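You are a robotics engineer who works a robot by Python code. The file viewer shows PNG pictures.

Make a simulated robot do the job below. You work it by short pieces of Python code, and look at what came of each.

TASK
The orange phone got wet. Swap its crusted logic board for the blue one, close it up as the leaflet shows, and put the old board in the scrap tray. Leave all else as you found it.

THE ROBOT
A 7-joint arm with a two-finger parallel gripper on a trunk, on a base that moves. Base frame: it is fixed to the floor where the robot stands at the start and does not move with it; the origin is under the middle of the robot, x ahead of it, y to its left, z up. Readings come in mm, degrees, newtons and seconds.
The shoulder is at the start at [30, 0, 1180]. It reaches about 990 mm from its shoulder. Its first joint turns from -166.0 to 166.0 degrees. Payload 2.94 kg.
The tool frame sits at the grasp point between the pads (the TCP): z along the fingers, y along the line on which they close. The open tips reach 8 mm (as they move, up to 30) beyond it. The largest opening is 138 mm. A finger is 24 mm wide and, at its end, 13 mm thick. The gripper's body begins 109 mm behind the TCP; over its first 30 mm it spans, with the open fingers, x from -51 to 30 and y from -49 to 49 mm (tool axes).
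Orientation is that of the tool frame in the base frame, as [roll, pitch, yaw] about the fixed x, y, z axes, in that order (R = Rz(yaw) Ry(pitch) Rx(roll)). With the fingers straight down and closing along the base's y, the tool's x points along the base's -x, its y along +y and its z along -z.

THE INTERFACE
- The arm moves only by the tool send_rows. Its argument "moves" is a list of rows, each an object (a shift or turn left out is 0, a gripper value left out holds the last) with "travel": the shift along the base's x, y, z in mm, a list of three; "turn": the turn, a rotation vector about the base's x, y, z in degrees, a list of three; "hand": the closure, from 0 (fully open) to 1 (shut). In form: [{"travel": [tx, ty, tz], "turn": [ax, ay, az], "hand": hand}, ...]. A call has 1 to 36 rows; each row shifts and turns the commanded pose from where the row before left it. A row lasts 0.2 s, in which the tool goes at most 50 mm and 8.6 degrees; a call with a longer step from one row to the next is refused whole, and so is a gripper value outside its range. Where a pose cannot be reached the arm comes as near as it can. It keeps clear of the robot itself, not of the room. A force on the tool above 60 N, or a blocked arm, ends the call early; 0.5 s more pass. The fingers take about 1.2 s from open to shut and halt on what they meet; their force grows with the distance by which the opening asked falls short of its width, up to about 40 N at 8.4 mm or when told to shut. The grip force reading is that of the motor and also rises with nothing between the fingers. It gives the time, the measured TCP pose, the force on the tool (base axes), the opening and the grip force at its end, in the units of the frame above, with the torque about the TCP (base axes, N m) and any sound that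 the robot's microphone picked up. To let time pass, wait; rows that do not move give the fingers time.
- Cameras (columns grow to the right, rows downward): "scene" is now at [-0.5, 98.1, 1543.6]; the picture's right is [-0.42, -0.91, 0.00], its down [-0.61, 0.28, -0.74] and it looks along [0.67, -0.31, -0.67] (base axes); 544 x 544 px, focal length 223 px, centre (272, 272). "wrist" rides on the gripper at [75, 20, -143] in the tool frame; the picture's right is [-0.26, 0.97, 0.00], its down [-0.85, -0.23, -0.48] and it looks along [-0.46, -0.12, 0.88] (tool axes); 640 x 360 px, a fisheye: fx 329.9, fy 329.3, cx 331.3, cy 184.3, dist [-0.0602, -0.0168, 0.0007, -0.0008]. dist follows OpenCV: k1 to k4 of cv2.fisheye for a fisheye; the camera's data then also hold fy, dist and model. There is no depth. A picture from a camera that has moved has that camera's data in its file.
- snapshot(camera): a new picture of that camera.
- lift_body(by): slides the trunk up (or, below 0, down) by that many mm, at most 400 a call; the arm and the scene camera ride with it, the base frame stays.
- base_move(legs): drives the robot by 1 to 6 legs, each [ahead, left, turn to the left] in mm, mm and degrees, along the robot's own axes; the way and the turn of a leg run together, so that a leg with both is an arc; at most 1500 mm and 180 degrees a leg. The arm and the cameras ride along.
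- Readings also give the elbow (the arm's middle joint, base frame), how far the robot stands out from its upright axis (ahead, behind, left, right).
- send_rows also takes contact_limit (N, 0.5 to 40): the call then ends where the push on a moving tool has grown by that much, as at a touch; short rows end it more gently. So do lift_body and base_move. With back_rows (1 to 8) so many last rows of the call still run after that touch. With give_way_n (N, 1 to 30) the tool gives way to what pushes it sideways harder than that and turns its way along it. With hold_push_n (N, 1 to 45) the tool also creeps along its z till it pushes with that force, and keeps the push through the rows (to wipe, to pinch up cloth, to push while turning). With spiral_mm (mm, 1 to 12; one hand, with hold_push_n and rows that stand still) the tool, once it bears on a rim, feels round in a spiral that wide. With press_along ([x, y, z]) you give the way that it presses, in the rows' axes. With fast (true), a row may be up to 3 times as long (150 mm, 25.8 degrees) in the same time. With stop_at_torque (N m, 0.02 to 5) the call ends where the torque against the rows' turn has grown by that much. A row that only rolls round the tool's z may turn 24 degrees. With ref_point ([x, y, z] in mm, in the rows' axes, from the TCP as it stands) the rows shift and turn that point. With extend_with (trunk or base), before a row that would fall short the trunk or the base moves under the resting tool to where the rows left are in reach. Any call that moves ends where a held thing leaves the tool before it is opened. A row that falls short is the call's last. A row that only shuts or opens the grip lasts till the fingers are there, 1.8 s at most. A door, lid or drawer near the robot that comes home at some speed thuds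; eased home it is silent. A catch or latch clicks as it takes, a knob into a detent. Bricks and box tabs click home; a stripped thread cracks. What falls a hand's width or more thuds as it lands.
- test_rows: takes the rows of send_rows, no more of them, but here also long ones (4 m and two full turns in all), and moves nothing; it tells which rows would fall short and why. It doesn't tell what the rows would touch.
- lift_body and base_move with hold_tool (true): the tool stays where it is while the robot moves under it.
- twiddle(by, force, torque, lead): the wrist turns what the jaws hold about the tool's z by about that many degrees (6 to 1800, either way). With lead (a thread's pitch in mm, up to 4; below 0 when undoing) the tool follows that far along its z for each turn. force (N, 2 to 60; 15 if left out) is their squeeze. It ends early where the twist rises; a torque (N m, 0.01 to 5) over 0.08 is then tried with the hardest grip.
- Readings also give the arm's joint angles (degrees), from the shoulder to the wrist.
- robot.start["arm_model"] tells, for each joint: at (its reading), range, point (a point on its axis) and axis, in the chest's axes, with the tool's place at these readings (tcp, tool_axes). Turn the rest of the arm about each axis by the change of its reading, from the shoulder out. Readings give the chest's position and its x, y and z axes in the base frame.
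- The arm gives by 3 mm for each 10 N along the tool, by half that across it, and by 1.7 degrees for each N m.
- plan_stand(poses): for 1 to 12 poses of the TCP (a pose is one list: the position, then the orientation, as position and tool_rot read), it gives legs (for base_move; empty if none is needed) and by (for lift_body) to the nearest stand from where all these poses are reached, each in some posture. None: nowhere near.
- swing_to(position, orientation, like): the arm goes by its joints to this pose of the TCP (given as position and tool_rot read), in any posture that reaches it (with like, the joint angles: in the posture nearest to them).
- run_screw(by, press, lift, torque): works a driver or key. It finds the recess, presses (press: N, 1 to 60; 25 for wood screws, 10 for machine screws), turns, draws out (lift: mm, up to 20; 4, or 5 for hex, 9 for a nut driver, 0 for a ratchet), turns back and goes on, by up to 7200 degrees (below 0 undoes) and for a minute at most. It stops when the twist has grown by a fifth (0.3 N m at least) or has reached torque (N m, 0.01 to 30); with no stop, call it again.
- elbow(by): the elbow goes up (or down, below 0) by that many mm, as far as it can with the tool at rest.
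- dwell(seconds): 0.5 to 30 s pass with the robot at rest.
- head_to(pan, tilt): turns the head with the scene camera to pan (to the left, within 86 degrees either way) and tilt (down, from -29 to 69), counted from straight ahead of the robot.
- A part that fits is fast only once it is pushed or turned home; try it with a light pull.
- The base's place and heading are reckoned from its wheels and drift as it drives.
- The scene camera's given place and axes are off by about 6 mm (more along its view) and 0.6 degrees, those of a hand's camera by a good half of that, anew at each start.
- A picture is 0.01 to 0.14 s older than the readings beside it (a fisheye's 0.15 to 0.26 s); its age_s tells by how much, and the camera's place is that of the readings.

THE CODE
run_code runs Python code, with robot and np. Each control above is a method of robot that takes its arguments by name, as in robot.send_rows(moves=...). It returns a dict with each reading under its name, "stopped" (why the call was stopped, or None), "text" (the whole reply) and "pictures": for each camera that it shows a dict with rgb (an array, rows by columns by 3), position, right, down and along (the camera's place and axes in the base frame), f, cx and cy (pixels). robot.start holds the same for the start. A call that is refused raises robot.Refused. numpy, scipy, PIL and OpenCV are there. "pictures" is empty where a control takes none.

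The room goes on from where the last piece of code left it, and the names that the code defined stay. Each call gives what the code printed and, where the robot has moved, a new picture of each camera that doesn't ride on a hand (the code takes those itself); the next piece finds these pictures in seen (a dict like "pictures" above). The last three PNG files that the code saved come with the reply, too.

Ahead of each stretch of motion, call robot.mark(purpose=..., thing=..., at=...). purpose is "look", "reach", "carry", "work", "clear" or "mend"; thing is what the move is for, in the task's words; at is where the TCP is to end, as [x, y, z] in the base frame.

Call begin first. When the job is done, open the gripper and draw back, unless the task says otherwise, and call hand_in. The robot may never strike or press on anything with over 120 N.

Request:
begin()

```text
The code runs in /workdir/runs/start0.
time_s: 0.0
position: [199.7, -290.7, 1036.4]
tool_rot: [-180.0, 0.0, 180.0]
wrist_force: [-0.2, -0.1, -0.1]
moment: [0.0, -0.02, 0.01]
finger_gap: 137.9
gripper_force: 0.0
joint angles: [9.9, 8.8, -52.8, 130.1, 9.9, 45.0, -69.4]
elbow: [102.0, -38.8, 1530.4]
trunk travel left (down, up): [-400.0, 54.0]
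robot x, y, heading: [-3.0, -0.4, 0.0]
stands out: [283.0, 283.0, 283.0, 385.0]
chest position: [-0.7, -0.8, 1179.3]
chest axes: [[1.0, 0.0, 0.0], [0.0, 1.0, 0.0], [0.0, 0.0, 1.0]]
head pan, tilt: [-24.9, 42.4]
at 0 s; pictures: scene
```

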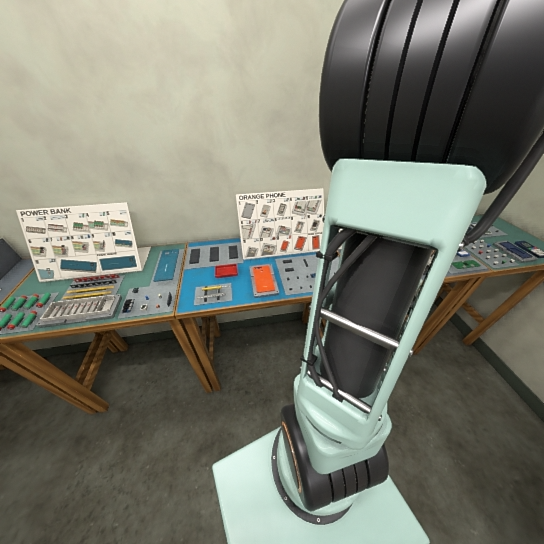

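```python
import pprint
from PIL import Image
s=robot.start
print({k:(v if k!='pictures' else None) for k,v in s.items()})
for k,p in s['pictures'].items(): print(k,{a:b for a,b in p.items() if a!='rgb'})
r=robot.snapshot(camera='wrist')
print(r['text'])
p=r['pictures']['wrist']
print({a:b for a,b in p.items() if a!='rgb'})
Image.fromarray(p['rgb']).resize((1280,720),Image.LANCZOS).save('w.png')
im=s['pictures']['scene']['rgb']
Image.fromarray(im[170:340,170:340]).resize((1020,1020),Image.LANCZOS).save('s.png')
```

```text
{'stopped': None, 'text': 'time_s: 0.0\nposition: [199.7, -290.7, 1036.4]\ntool_rot: [-180.0, 0.0, 180.0]\nwrist_force: [-0.2, -0.1, -0.1]\nmoment: [0.0, -0.02, 0.01]\nfinger_gap: 137.9\ngripper_force: 0.0\njoint angles: [9.9, 8.8, -52.8, 130.1, 9.9, 45.0, -69.4]\nelbow: [102.0, -38.8, 1530.4]\ntrunk travel left (down, up): [-400.0, 54.0]\nrobot x, y, heading: [-3.0, -0.4, 0.0]\nstands out: [283.0, 283.0, 283.0, 385.0]\nchest position: [-0.7, -0.8, 1179.3]\nchest axes: [[1.0, 0.0, 0.0], [0.0, 1.0, 0.0], [0.0, 0.0, 1.0]]\nhead pan, tilt: [-24.9, 42.4]', 'time_s': 0.0, 'position': [199.7, -290.7, 1036.4], 'tool_rot': [-180.0, 0.0, 180.0], 'wrist_force': [-0.2, -0.1, -0.1], 'moment': [0.0, -0.02, 0.01], 'finger_gap': 137.9, 'gripper_force': 0.0, 'joint angles': [9.9, 8.8, -52.8, 130.1, 9.9, 45.0, -69.4], 'elbow': [102.0, -38.8, 1530.4], 'trunk travel left (down, up)': [-400.0, 54.0], 'robot x, y, heading': [-3.0, -0.4, 0.0], 'stands out': [283.0, 283.0, 283.0, 385.0], 'chest position': [-0.7, -0.8, 1179.3], 'chest axes': [[1.0, 0.0, 0.0], [0.0, 1.0, 0.0], [0.0, 0.0, 1.0]], 'head pan, tilt': [-24.9, 42.4], 'pictures': None, 'arm_model': {'at': [9.88, 8.75, -52.79, 130.1, 9.87, 45.01, -69.35], 'range': [[-164.0, 164.0], [-84.0, 118.0], [-147.0, 147.0], [2.0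, 147.0], [-164.0, 164.0], [-115.0, 115.0], [-172.0, 172.0]], 'point': [[30.0, 0.0, -140.0], [30.0, 0.0, 0.0], [46.2, -2.8, 106.7], [99.5, -39.8, 352.7], [141.3, -134.1, 297.3], [200.6, -291.6, 129.0], [200.6, -291.6, 59.0]], 'axis': [[0.0, 0.0, -1.0], [0.1716, 0.9852, 0.0], [0.15, -0.0261, 0.9883], [0.8792, 0.4608, -0.1212], [0.2494, -0.6618, -0.707], [0.9358, 0.3526, 0.0], [0.0, 0.0001, -1.0]], 'slides': [False, False, False, False, False, False, False], 'tcp': [200.6, -291.6, -143.0], 'tool_axes': [[-1.0, 0.0, 0.0], [0.0, 1.0, 0.0001], [0.0, 0.0001, -1.0]]}}
scene {'position': array([-5.0000e-01,  9.8100e+01,  1.5436e+03]), 'right': array([-0.421, -0.907,  0.   ]), 'down': array([-0.6116,  0.2839, -0.7385]), 'along': array([ 0.6698, -0.3109, -0.6743]), 'f': 223.1, 'cx': 272.0, 'cy': 272.0, 'age_s': 0.03}
wrist {'position': array([ 125.9, -271. , 1181.1]), 'right': array([ 2.630e-01,  9.648e-01, -2.000e-04]), 'down': array([ 0.8479, -0.231 ,  0.4772]), 'along': array([ 0.4604, -0.1257, -0.8788]), 'f': 329.9, 'cx': 331.3, 'cy': 184.3, 'fy': 329.3, 'dist': array([-0.0602, -0.0168,  0.0007, -0.0008]), 'model': 'fisheye', 'age_s': 0.24}
taken
{'position': array([ 125.9, -271. , 1181.1]), 'right': array([ 2.630e-01,  9.648e-01, -2.000e-04]), 'down': array([ 0.8479, -0.231 ,  0.4772]), 'along': array([ 0.4604, -0.1257, -0.8788]), 'f': 329.9, 'cx': 331.3, 'cy': 184.3, 'fy': 329.3, 'dist': array([-0.0602, -0.0168,  0.0007, -0.0008]), 'model': 'fisheye', 'age_s': 0.24}
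at 0 s; pictures: w.png, s.png
```

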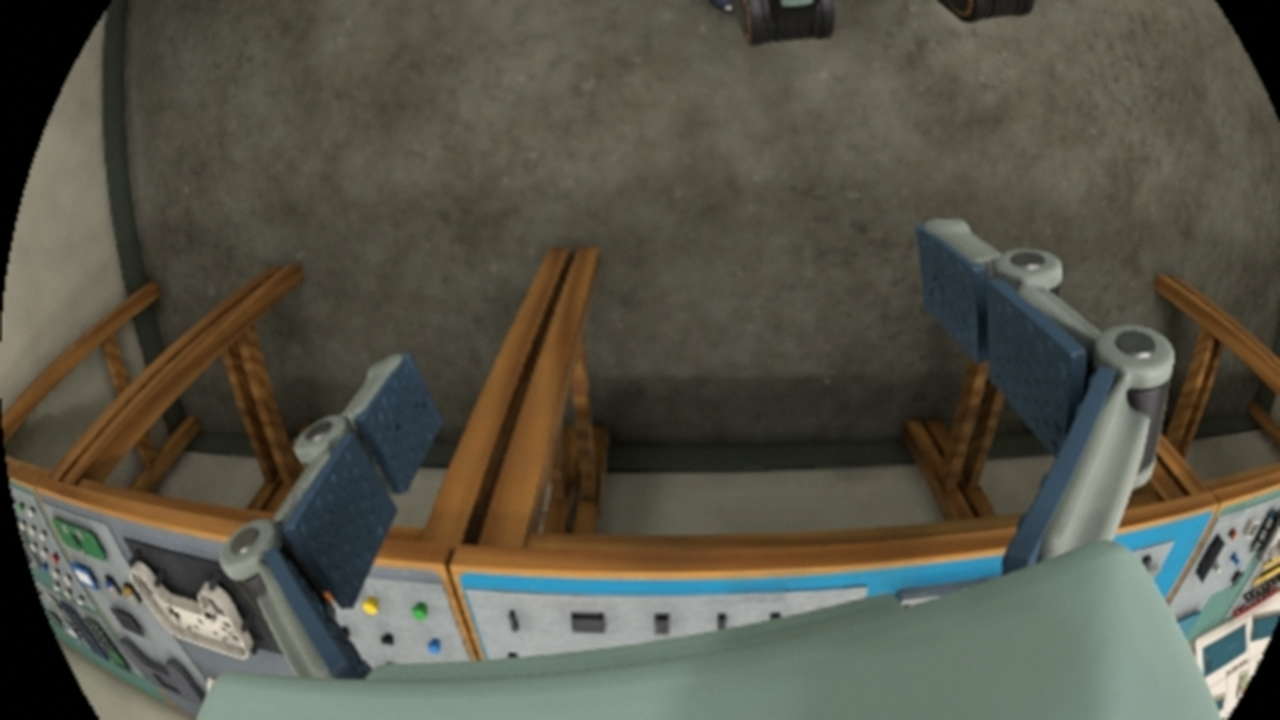

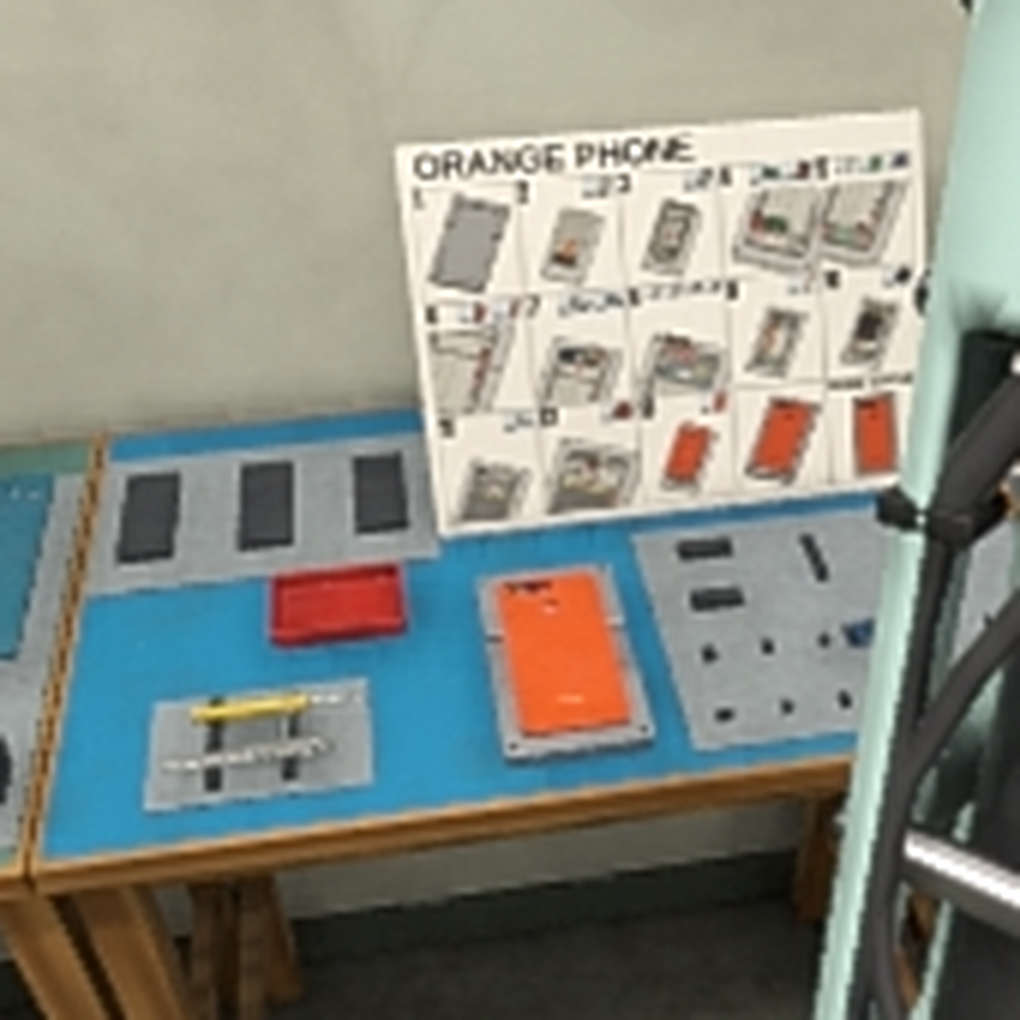

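```python
import cv2, pickle, os
from scipy.spatial.transform import Rotation as Rot
np.set_printoptions(precision=2,suppress=True,linewidth=160)
def ray(p,u,v):
    if p.get('model')=='fisheye':
        K=np.array([[p['f'],0,p['cx']],[0,p['fy'],p['cy']],[0,0,1.]])
        xd=(u-p['cx'])/p['f']; yd=(v-p['cy'])/p['fy']; rd=np.hypot(xd,yd); k=p['dist']; th=rd
        for _ in range(30):
            f=th*(1+k[0]*th**2+k[1]*th**4+k[2]*th**6+k[3]*th**8)-rd
            th-=f/(1+3*k[0]*th**2+5*k[1]*th**4+7*k[2]*th**6+9*k[3]*th**8)
        c=np.array([np.sin(th)*xd/max(rd,1e-9),np.sin(th)*yd/max(rd,1e-9),np.cos(th)])
    else:
        c=np.array([(u-p['cx'])/p['f'],(v-p['cy'])/p['f'],1.])
    d=c[0]*p['right']+c[1]*p['down']+c[2]*p['along']
    return d/np.linalg.norm(d)
def proj(p,X):
    X=np.asarray(X,float); D=X-p['position']
    x=D@p['right']; y=D@p['down']; z=D@p['along']
    if p.get('model')=='fisheye':
        r=np.hypot(x,y); th=np.arctan2(r,z); k=p['dist']
        td=th*(1+k[0]*th**2+k[1]*th**4+k[2]*th**6+k[3]*th**8); r=np.maximum(r,1e-9)
        return np.stack([p['cx']+p['f']*td*x/r,p['cy']+p['fy']*td*y/r],-1)
    return np.stack([p['cx']+p['f']*x/z,p['cy']+p['f']*y/z],-1)
def onz(p,u,v,z):
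    d=ray(p,u,v); return p['position']+d*(z-p['position'][2])/d[2]
def tri(obs):
    A=np.zeros((3,3));b=np.zeros(3)
    for p,u,v in obs:
        d=ray(p,u,v);M=np.eye(3)-np.outer(d,d);A+=M;b+=M@p['position']
    X=np.linalg.solve(A,b)
    return X,[round(float(np.linalg.norm(proj(p,X)-[u,v])),1) for p,u,v in obs]
S0=s['pictures']['scene'];W0=p
print(tri([(S0,175.5,316),(W0,609,246)]))
for z in (750,800,850,900):
    print(z,onz(S0,264,279,z),onz(S0,175.5,316,z),onz(W0,609,246,z),onz(W0,227,281,z))
```

```text
(array([620.04, 218.07, 836.84]), [2.1, 3.5])
750 [ 756.96 -208.51  750.  ] [707.28 231.09 750.  ] [729.46 336.14 750.  ] [ 505.25 -584.7   750.  ]
800 [ 709.23 -189.19  800.  ] [662.69 222.71 800.  ] [659.46 265.73 800.  ] [ 461.25 -548.32  800.  ]
850 [ 661.51 -169.87  850.  ] [618.09 214.33 850.  ] [589.46 195.31 850.  ] [ 417.25 -511.94  850.  ]
900 [ 613.79 -150.56  900.  ] [573.5  205.95 900.  ] [519.46 124.89 900.  ] [ 373.25 -475.55  900.  ]
at 0 s; pictures: none, as the robot has not moved
```

```python
def ortho(p,x0,x1,y0,y1,z,res,R=np.eye(3),o=np.zeros(3),grid=None,interp=cv2.INTER_CUBIC):
    # picture: up = +x, left = +y of the frame (R,o)
    xs=np.arange(x1,x0,-res); ys=np.arange(y1,y0,-res)
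    Xg,Yg=np.meshgrid(xs,ys,indexing='ij')
    P=np.stack([Xg,Yg,np.full_like(Xg,z,dtype=float)],-1)@R.T+o
    uv=proj(p,P).astype(np.float32)
    im=cv2.remap(p['rgb'],uv[...,0],uv[...,1],interp)
    if grid:
        im=im.copy()
        for x in np.arange(np.ceil(x0/grid)*grid,x1,grid):
            r=int(round((x1-x)/res)); cv2.line(im,(0,r),(8,r),(255,255,0),1); cv2.putText(im,'%g'%x,(9,r+4),0,0.38,(255,255,0),1)
            for y in np.arange(np.ceil(y0/grid)*grid,y1,grid):
                c=int(round((y1-y)/res)); cv2.drawMarker(im,(c,r),(255,255,0),cv2.MARKER_CROSS,4,1)
        for y in np.arange(np.ceil(y0/grid)*grid,y1,grid):
            c=int(round((y1-y)/res)); cv2.line(im,(c,0),(c,8),(255,255,0),1); cv2.putText(im,'%g'%y,(c-12,20),0,0.38,(255,255,0),1)
    return im
def Rz(a): return Rot.from_euler('z',a,degrees=True).as_matrix()
def save(im,n): Image.fromarray(im).save(n)
save(ortho(S0,450,1100,-500,500,837,0.9,Rz(-14.5),grid=50),'a.png')
save(ortho(W0,450,1100,-500,500,837,0.9,Rz(-14.5),grid=50),'b.png')
```

```text
at 0 s; pictures: a.png, b.png
```

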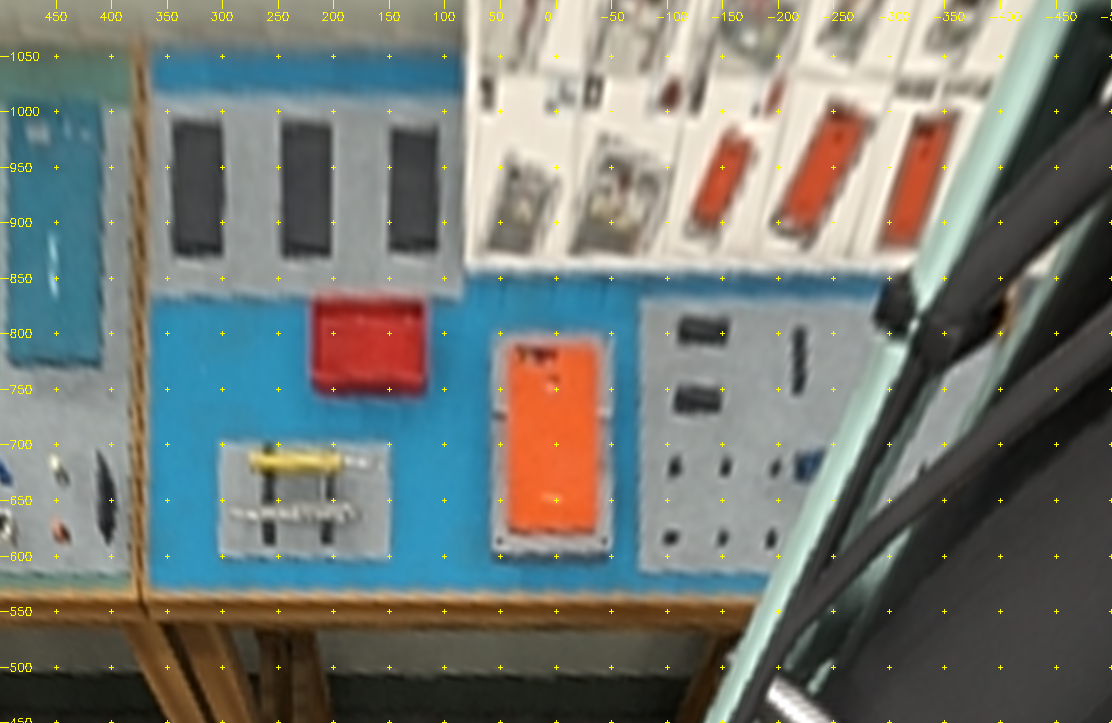

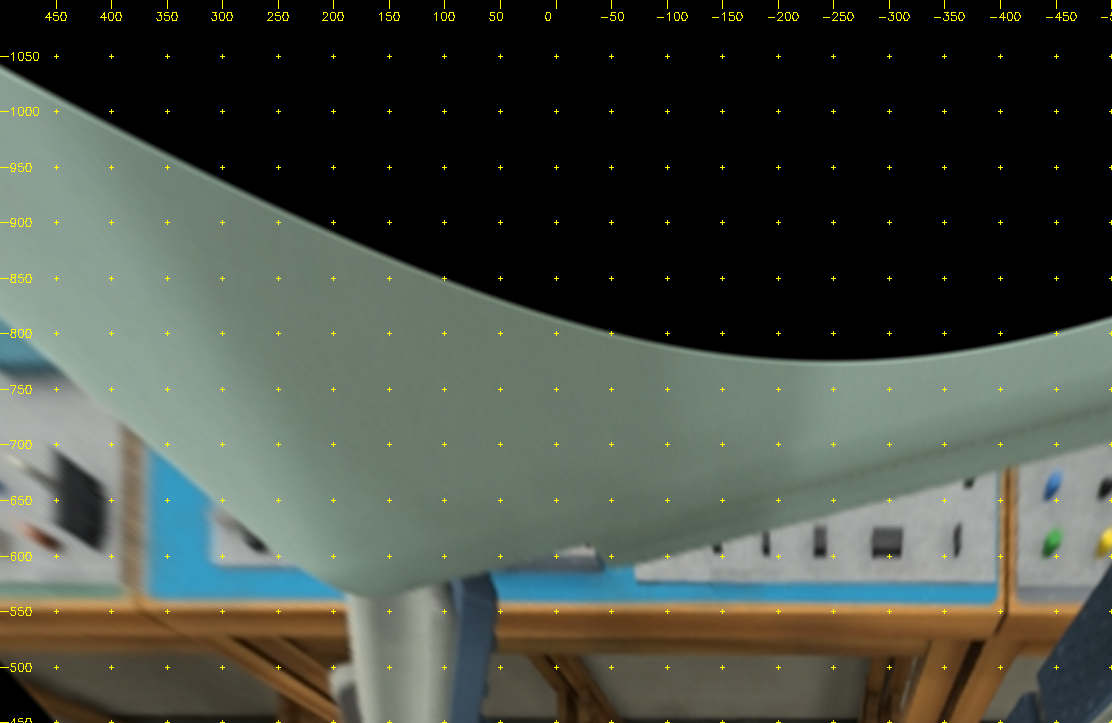

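```python
robot.mark(purpose='reach',thing='orange phone (stand at the bench)',at=[363,-394,1036])
r=robot.base_move(legs=[[250,-30,-14.5]])
print(r['text'])
```

```text
time_s: 2.1
position: [363.3, -391.1, 1036.4]
tool_rot: [-180.0, 0.1, 165.2]
wrist_force: [0.0, -0.2, 0.0]
moment: [-0.03, 0.02, 0.02]
finger_gap: 137.9
gripper_force: 0.0
joint angles: [9.9, 8.8, -52.8, 130.1, 9.9, 45.0, -69.4]
elbow: [328.7, -122.0, 1527.0]
trunk travel left (down, up): [-400.0, 54.0]
robot x, y, heading: [241.5, -57.7, -14.6]
stands out: [283.0, 283.0, 283.0, 385.0]
chest position: [243.2, -58.3, 1180.5]
chest axes: [[0.9675, -0.2531, -0.0002], [0.2531, 0.9675, 0.0], [0.0002, 0.0, 1.0]]
head pan, tilt: [-24.9, 42.4]
at 2 s; pictures: scene
```

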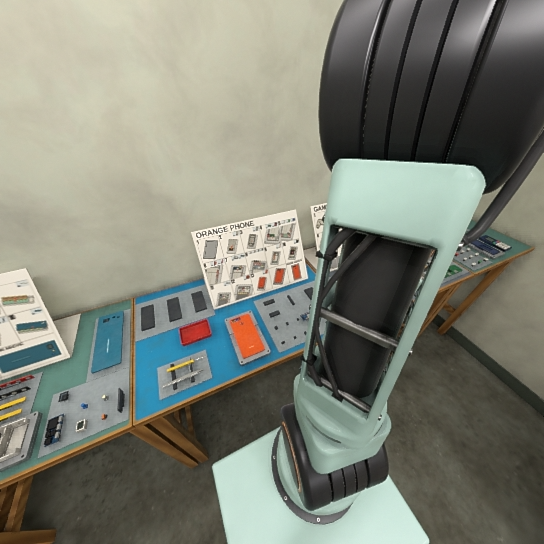

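```python
S1=seen['scene']
RB=Rz(-14.5)
def B(x): return RB.T@np.asarray(x,float)   # base -> bench
def Wd(x): return RB@np.asarray(x,float)    # bench -> base
print(B(S1['position']))
for a,b in [((236,194),(191.5,232.5)),((243.5,259.5),(214.5,310)),((323,188.5),(301,210))]:
    X,e=tri([(S0,*a),(S1,*b)]);print(B(X),e)
save(ortho(S1,500,1100,-450,450,837,0.8,RB,grid=50),'a.png')
Image.fromarray(S1['rgb'][200:410,130:340]).resize((1050,1050),Image.LANCZOS).save('s.png')
W1=robot.snapshot(camera='wrist')['pictures']['wrist']
Image.fromarray(W1['rgb'][::-1,::-1]).resize((1280,720),Image.LANCZOS).save('w.png')
```

```text
[ 249.24  101.85 1543.6 ]
[ 953.62   76.03 1131.41] [0.4, 0.5]
[825.    77.41 859.74] [0.4, 0.5]
[ 861.91 -292.87 1171.04] [1.8, 2.0]
at 2 s; pictures: a.png, s.png, w.png
```

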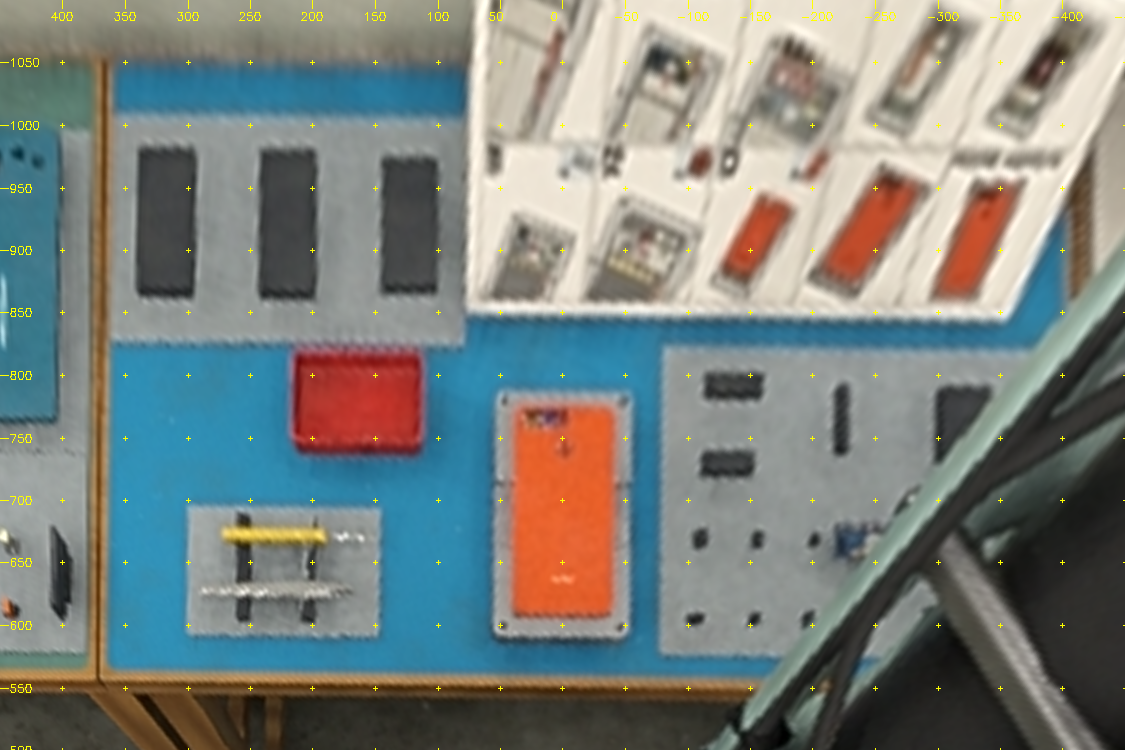

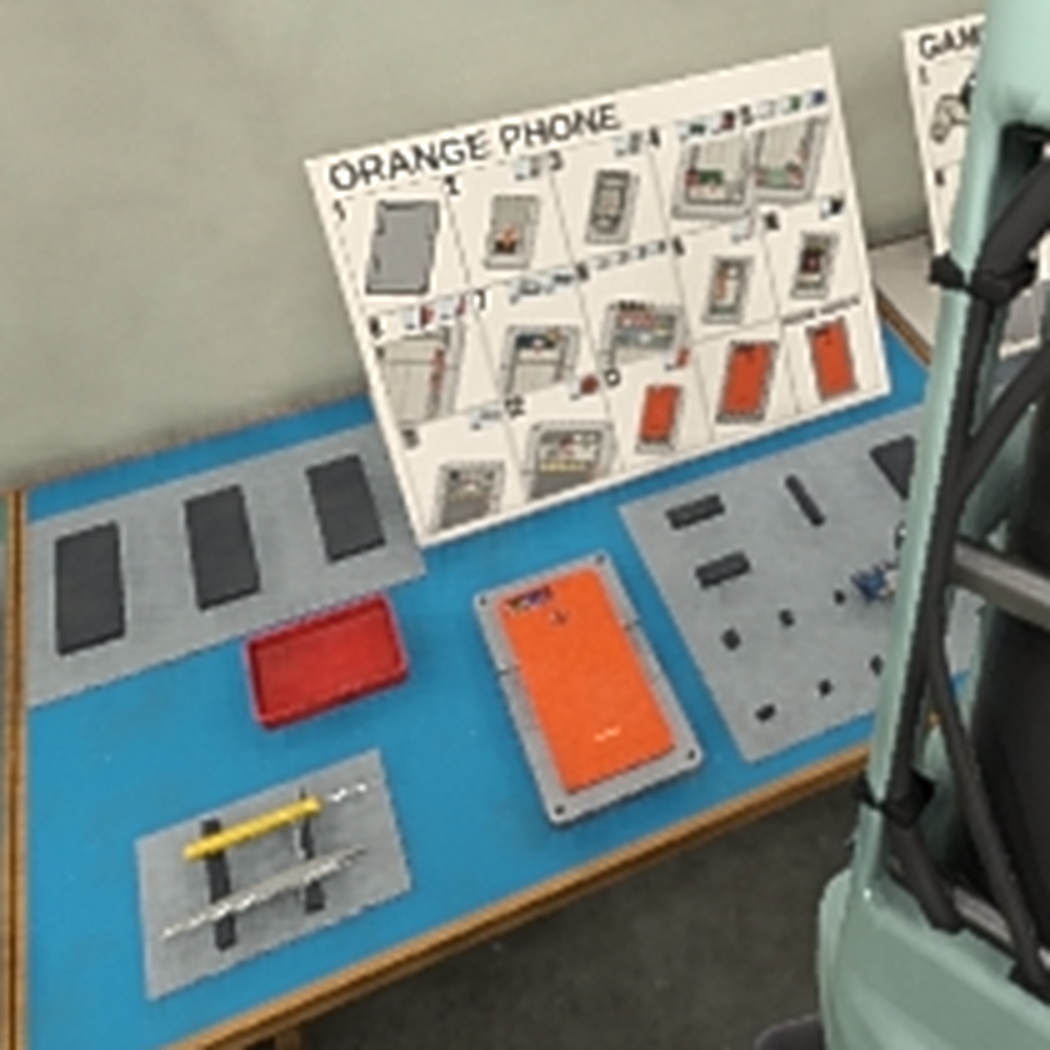

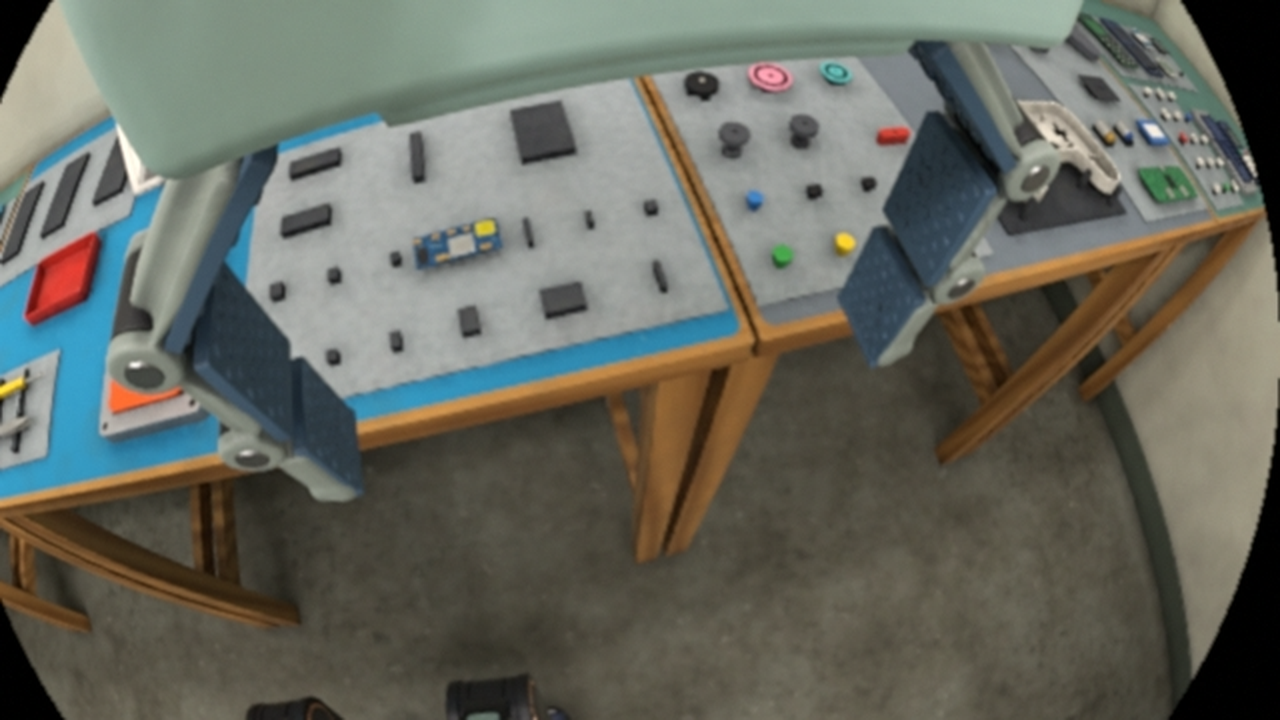

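```python
lib='''
R0=np.diag([-1.,1,-1])
CAMT=np.array([75.,20,-143])
ST={}
def Rv(ax,deg): 
    ax=np.asarray(ax,float); return Rot.from_rotvec(ax/np.linalg.norm(ax)*np.radians(deg)).as_matrix()
def upd(r):
    if 'position' in r and r['position'] is not None:
        ST['p']=B(r['position']); ST['R']=RB.T@Rot.from_euler('xyz',r['tool_rot'],degrees=True).as_matrix(); ST['r']=r
        ST['f']=B(r['wrist_force'])
    return r
def ori(yaw=0,pitch=0,roll=0):
    # bench frame: yaw about z, pitch = fingers lean toward the tool's -x, roll = lean about that axis
    return Rz(yaw)@Rv([0,1,0],-pitch)@Rv([1,0,0],roll)@R0
def ypr(R):
    e=Rot.from_matrix(R@R0).as_euler('ZYX',degrees=True); return np.array([e[0],-e[1],e[2]])
def show(r=None):
    r=r or ST['r']
    print('t',r['time_s'],'p',ST['p'],'ypr',ypr(ST['R']),'F',B(r['wrist_force']),'M',B(r['moment']),'gap',r['finger_gap'],'grip',r['gripper_force'],'stop',r['stopped'])
    extra=[l for l in r['text'].split(chr(10)) if l.split(':')[0] not in ('time_s','position','tool_rot','wrist_force','moment','finger_gap','gripper_force','joint angles','elbow','trunk travel left (down, up)','robot x, y, heading','stands out','chest position','chest axes','head pan, tilt')]
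    if extra: print('   ',extra)
def hand_for(gap): return float(np.clip(1-gap/138.,0,1))
def mkrows(way,v=40,w=7.5,p0=None,R0_=None,ease=True,h0=None):
    # way: list of (p,R,hand); rounded, eased path
    p=ST['p'].copy() if p0 is None else np.array(p0,float); R=ST['R'].copy() if R0_ is None else R0_
    P=[p];Rs=[R];H=[None];T=[0]
    for q in way:
        pp=P[-1] if q[0] is None else np.array(q[0],float); RR=Rs[-1] if len(q)<2 or q[1] is None else q[1]
        vv=q[3] if len(q)>3 else v
        a=np.degrees(np.linalg.norm(Rot.from_matrix(RR@Rs[-1].T).as_rotvec()))
        T.append(T[-1]+max(np.linalg.norm(pp-P[-1])/vv,a/w,0.2));P.append(pp);Rs.append(RR);H.append(q[2] if len(q)>2 else None)
    tot=T[-1]
    n=int(np.ceil(tot+(1.0 if ease and tot>1.5 else 0)))
    wt=np.ones(n)
    if ease and n>=3: wt[0]=wt[-1]=0.5
    ts=np.cumsum(wt)/wt.sum()*tot
    rows=[];lp,lR=P[0],Rs[0]
    for t in ts:
        i=min(max(int(np.searchsorted(T,t-1e-9)),1),len(T)-1); u=(t-T[i-1])/(T[i]-T[i-1])
        pp=P[i-1]+u*(P[i]-P[i-1]); RR=Rot.from_rotvec(u*Rot.from_matrix(Rs[i]@Rs[i-1].T).as_rotvec()).as_matrix()@Rs[i-1]
        row={'travel':[float(x) for x in Wd(pp-lp)],'turn':[float(x) for x in Wd(np.degrees(Rot.from_matrix(RR@lR.T).as_rotvec()))]}
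        if H[i] is not None: row['hand']=float(H[i])
        rows.append(row);lp,lR=pp,RR
    return rows
def go(way,v=40,w=7.5,still=0,quiet=False,**kw):
    rows=mkrows(way,v,w)+[{} for _ in range(still)]
    while rows:
        r=upd(robot.send_rows(moves=rows[:36],**kw)); rows=rows[36:]
        if r['stopped']: break
    if not quiet: show(r)
    return r
def test(way,v=40,w=7.5):
    print(robot.test_rows(moves=mkrows(way,v,w))['text'])
def mark(purpose,thing,at): robot.mark(purpose=purpose,thing=thing,at=[round(float(x),1) for x in Wd(at)])
PICS={}
def snap(name,cam='wrist'):
    p=dict(robot.snapshot(camera=cam)['pictures'][cam]); p['tp']=ST['p'].copy(); p['tR']=ST['R'].copy(); p['gap']=ST['r']['finger_gap']; PICS[name]=p
    pickle.dump(p,open('pic_'+name+'.pkl','wb')); return p
def view(p,n='w.png',k=2,flip=True):
    im=p['rgb'][::-1,::-1] if flip else p['rgb']
    Image.fromarray(np.ascontiguousarray(im)).resize((im.shape[1]*k,im.shape[0]*k),Image.LANCZOS).save(n)
'''
exec(lib); upd(r)
LN=np.array([-0.937,0,0.35]); LU=np.array([0.35,0,0.937])
def L(h,t): return np.array([845,t,840])+h*LU
def lookpose(target,dist,R,off=5):
    # camera direction: 'off' degrees from the camera's axis toward the tool's z
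    a=np.radians(28.4-off); d=R@np.array([-np.sin(a)*0.966,-np.sin(a)*0.259,np.cos(a)])
    return np.asarray(target)-d*dist-R@CAMT
Rl=ori(0,47)@Rz(-15)
pl=lookpose(L(135,-245),245,Rl)
print(pl,ypr(Rl),(pl-L(0,0))@LN)
test([(pl,Rl)])
```

```text
[ 818.96 -244.89 1007.91] [ 21.45  44.95 -15.51] 83.17064844004953
every row is in reach
at 2 s; pictures: scene
```

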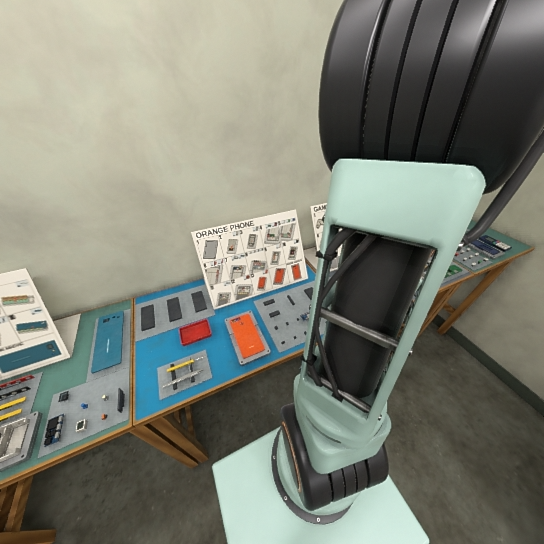

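```python
mark('look','leaflet',pl)
go([(pl,Rl)],still=1)
p=snap('L1'); view(p)
RL=RB@np.stack([LU,[0,1,0],LN],1)
save(ortho(p,-10,310,-380,-20,0,0.3,RL,Wd(L(0,0))),'a.png')
```

```text
t 4.8 p [ 818.28 -247.3  1008.7 ] ypr [ 21.4  44.9 -15.6] F [ 0.11 -1.62  0.3 ] M [ 0.01 -0.02  0.  ] gap 137.9 grip 0.0 stop None
    ["joints allow a turn about the tool's z of: [360.0, -30.0]"]
at 5 s; pictures: scene, w.png, a.png
```

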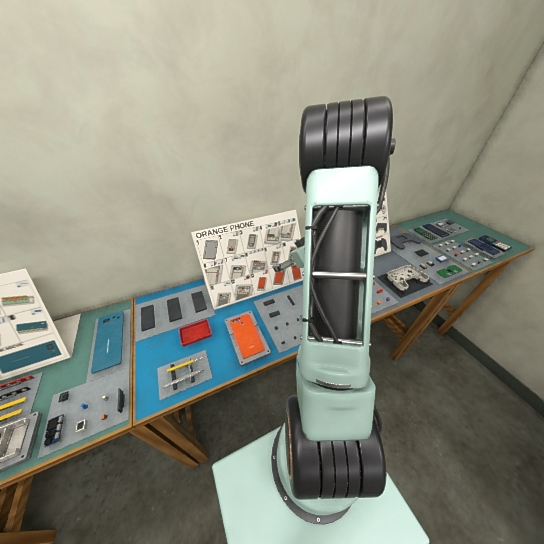

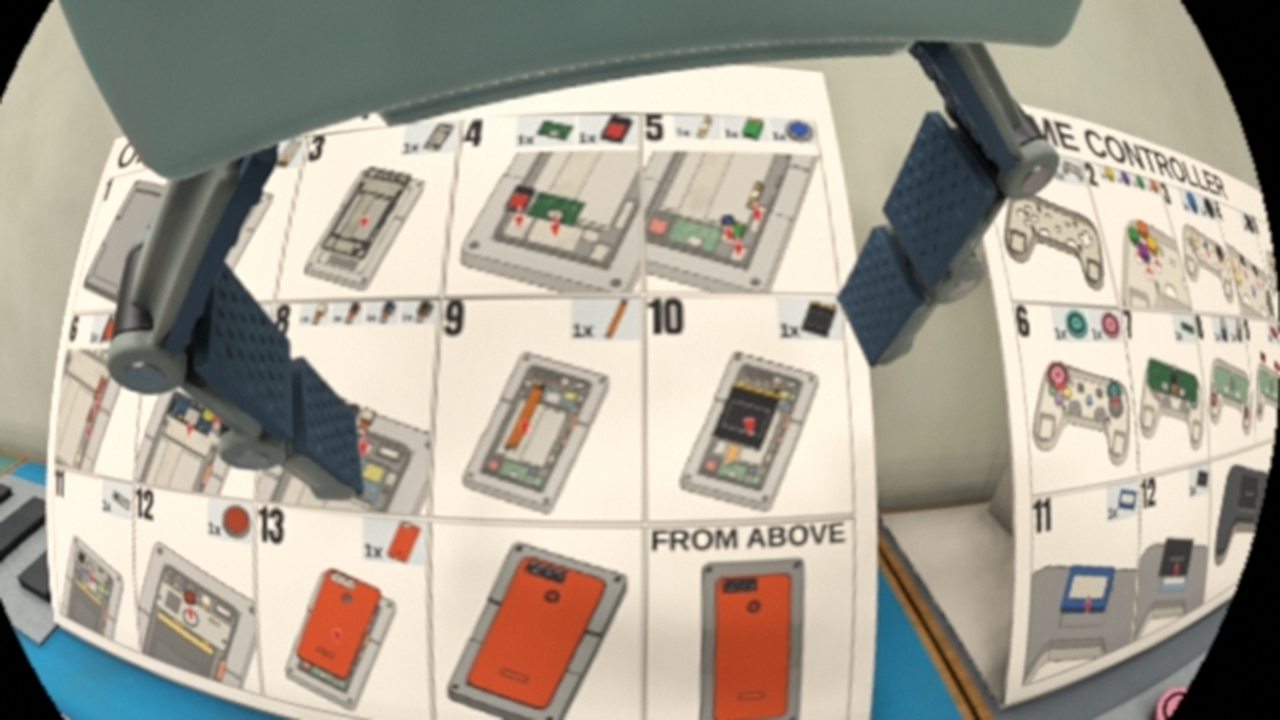

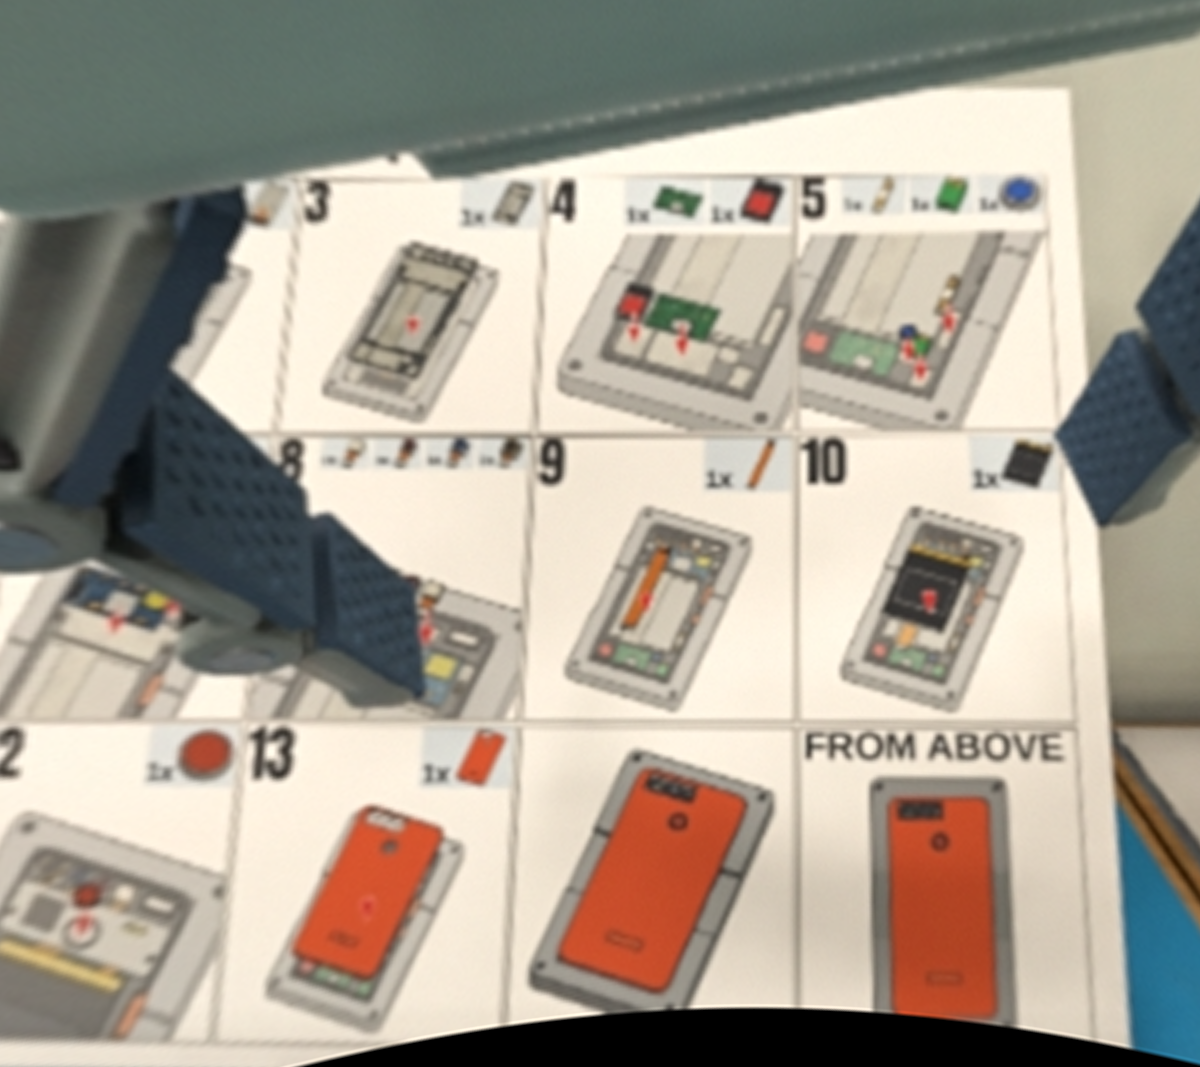

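```python
def fl(u,v,k=2): return (639.5-u/k, 359.5-v/k)
X,e=tri([(S1,295.7,209.3),(PICS['L1'],*fl(822,73))]);print(B(X),e,(B(X)-L(0,0))@LN)
X,e=tri([(S1,214.5,309),(PICS['L1'],*fl(55,625))]);print(B(X),e,(B(X)-L(0,0))@LN)
pl2=lookpose(L(118,-45),205,Rl)
print(pl2,(pl2-L(0,0))@LN)
test([(pl2,Rl)])
```

```text
[ 984.16 -351.81 1112.46] [0.4, 1.4] -35.02922873269085
[832.11  74.01 848.86] [1.4, 4.0] 15.18038206411216
[850.69 -44.89 978.57] 43.165292148782775
every row is in reach
at 5 s; pictures: scene
```

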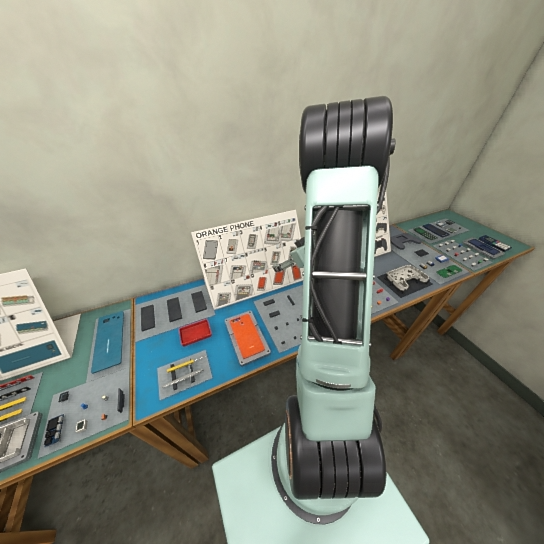

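```python
LU=np.array([np.sin(np.radians(28.5)),0,np.cos(np.radians(28.5))]);LN=np.array([-LU[2],0,LU[0]])
def L(h,t): return np.array([836,t,840])+h*LU
RL=RB@np.stack([LU,[0,1,0],LN],1)
mark('look','leaflet',pl2)
go([(pl2,Rl)],still=1)
p=snap('L2'); view(p)
save(ortho(p,-5,200,-200,80,0,0.2,RL,Wd(L(0,0))),'a.png')
```

```text
t 6.6 p [852.31 -42.97 977.8 ] ypr [ 21.3  44.9 -15.7] F [-0.01  0.82 -0.3 ] M [ 0.01  0.   -0.03] gap 137.9 grip 0.1 stop None
    ["joints allow a turn about the tool's z of: [350.0, -100.0]"]
at 7 s; pictures: scene, w.png, a.png
```

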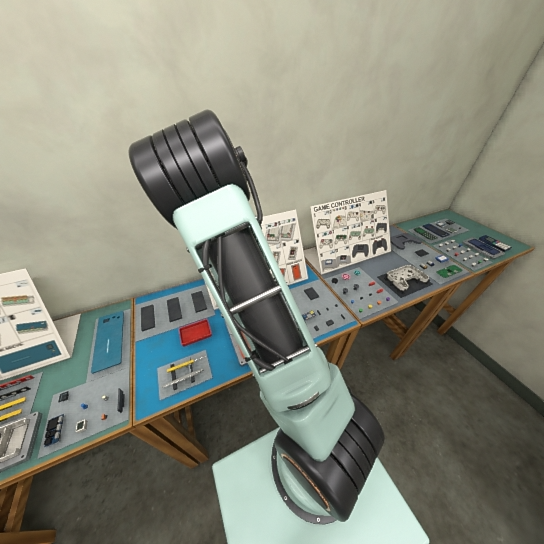

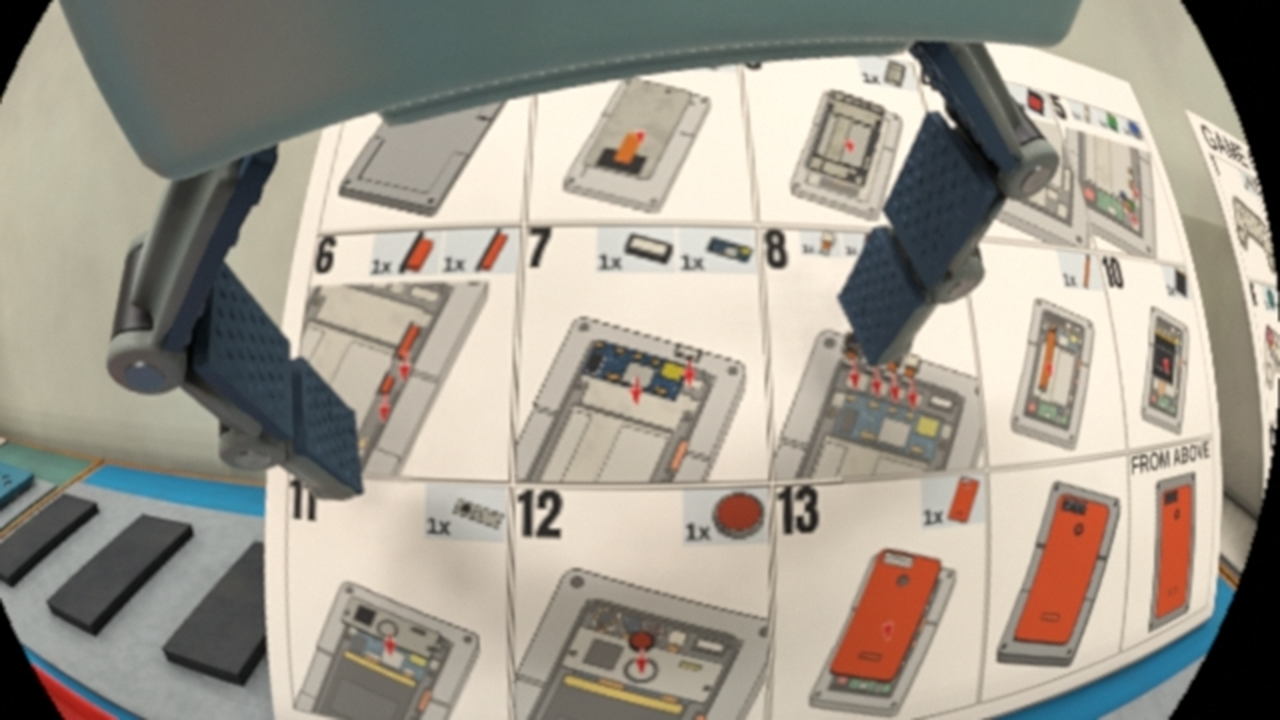

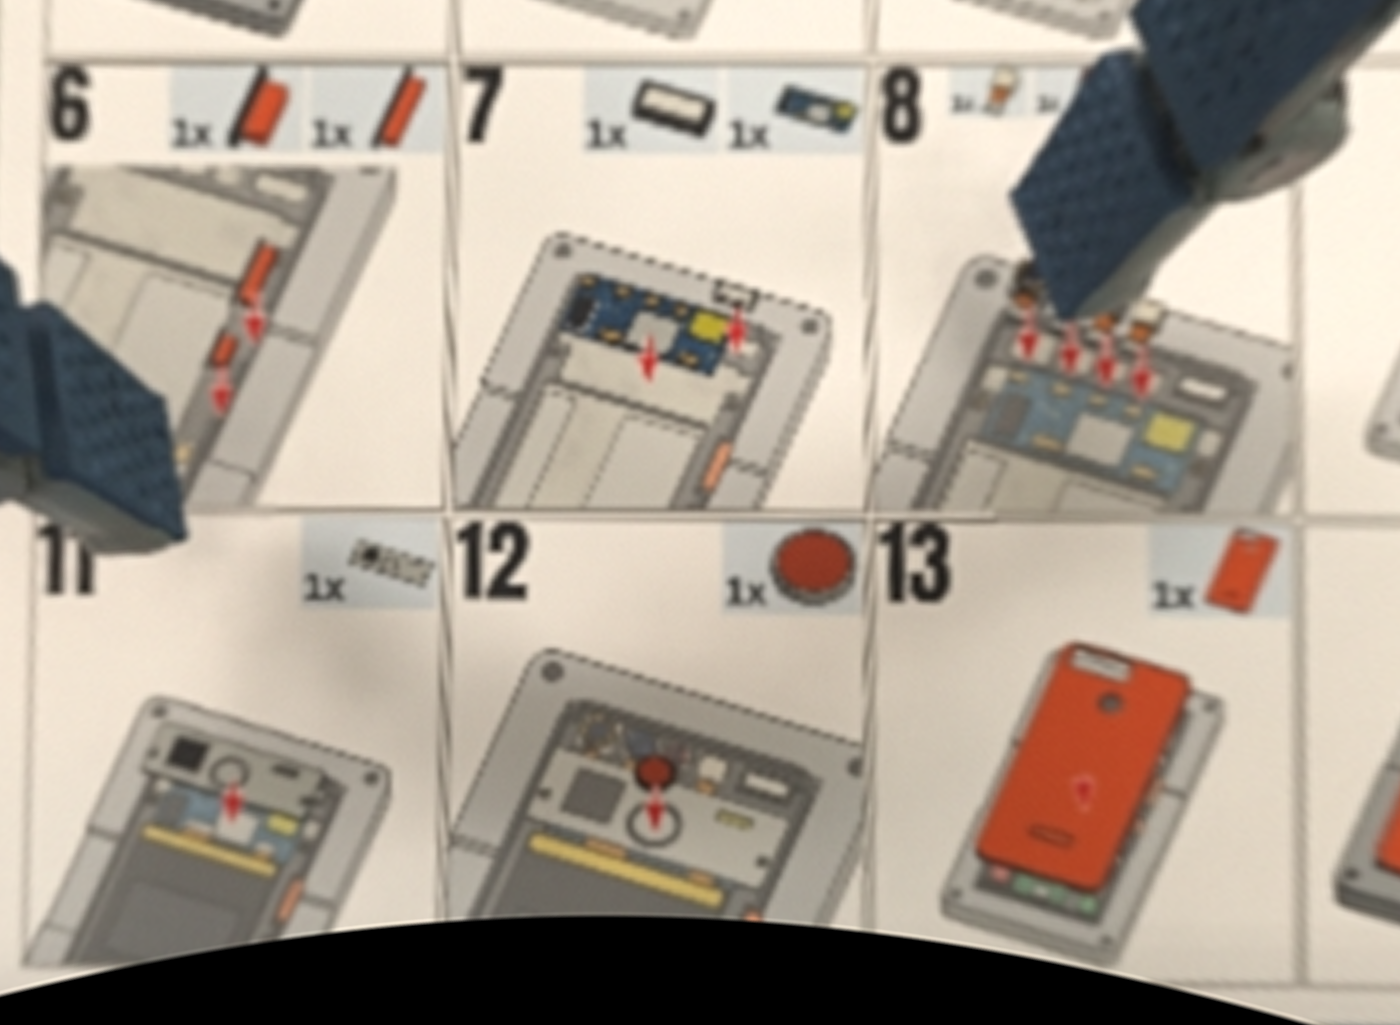

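```python
pt=[672,15,905]
mark('reach','orange phone',pt)
go([(pt,ori())],still=1)
p=snap('P1'); view(p)
save(ortho(p,580,810,-130,230,850,0.25,RB,grid=20),'a.png')
print(ST['r']['joint angles'])
```

```text
t 9.1 p [671.03  16.54 906.2 ] ypr [0.3 0.2 0.5] F [0.43 0.73 0.2 ] M [0.03 0.04 0.03] gap 137.9 grip 0.1 stop None
    ["joints allow a turn about the tool's z of: [330.0, -50.0]"]
[33.6, 36.7, 41.3, 124.5, 136.3, -34.0, -140.8]
at 9 s; pictures: scene, w.png, a.png
```

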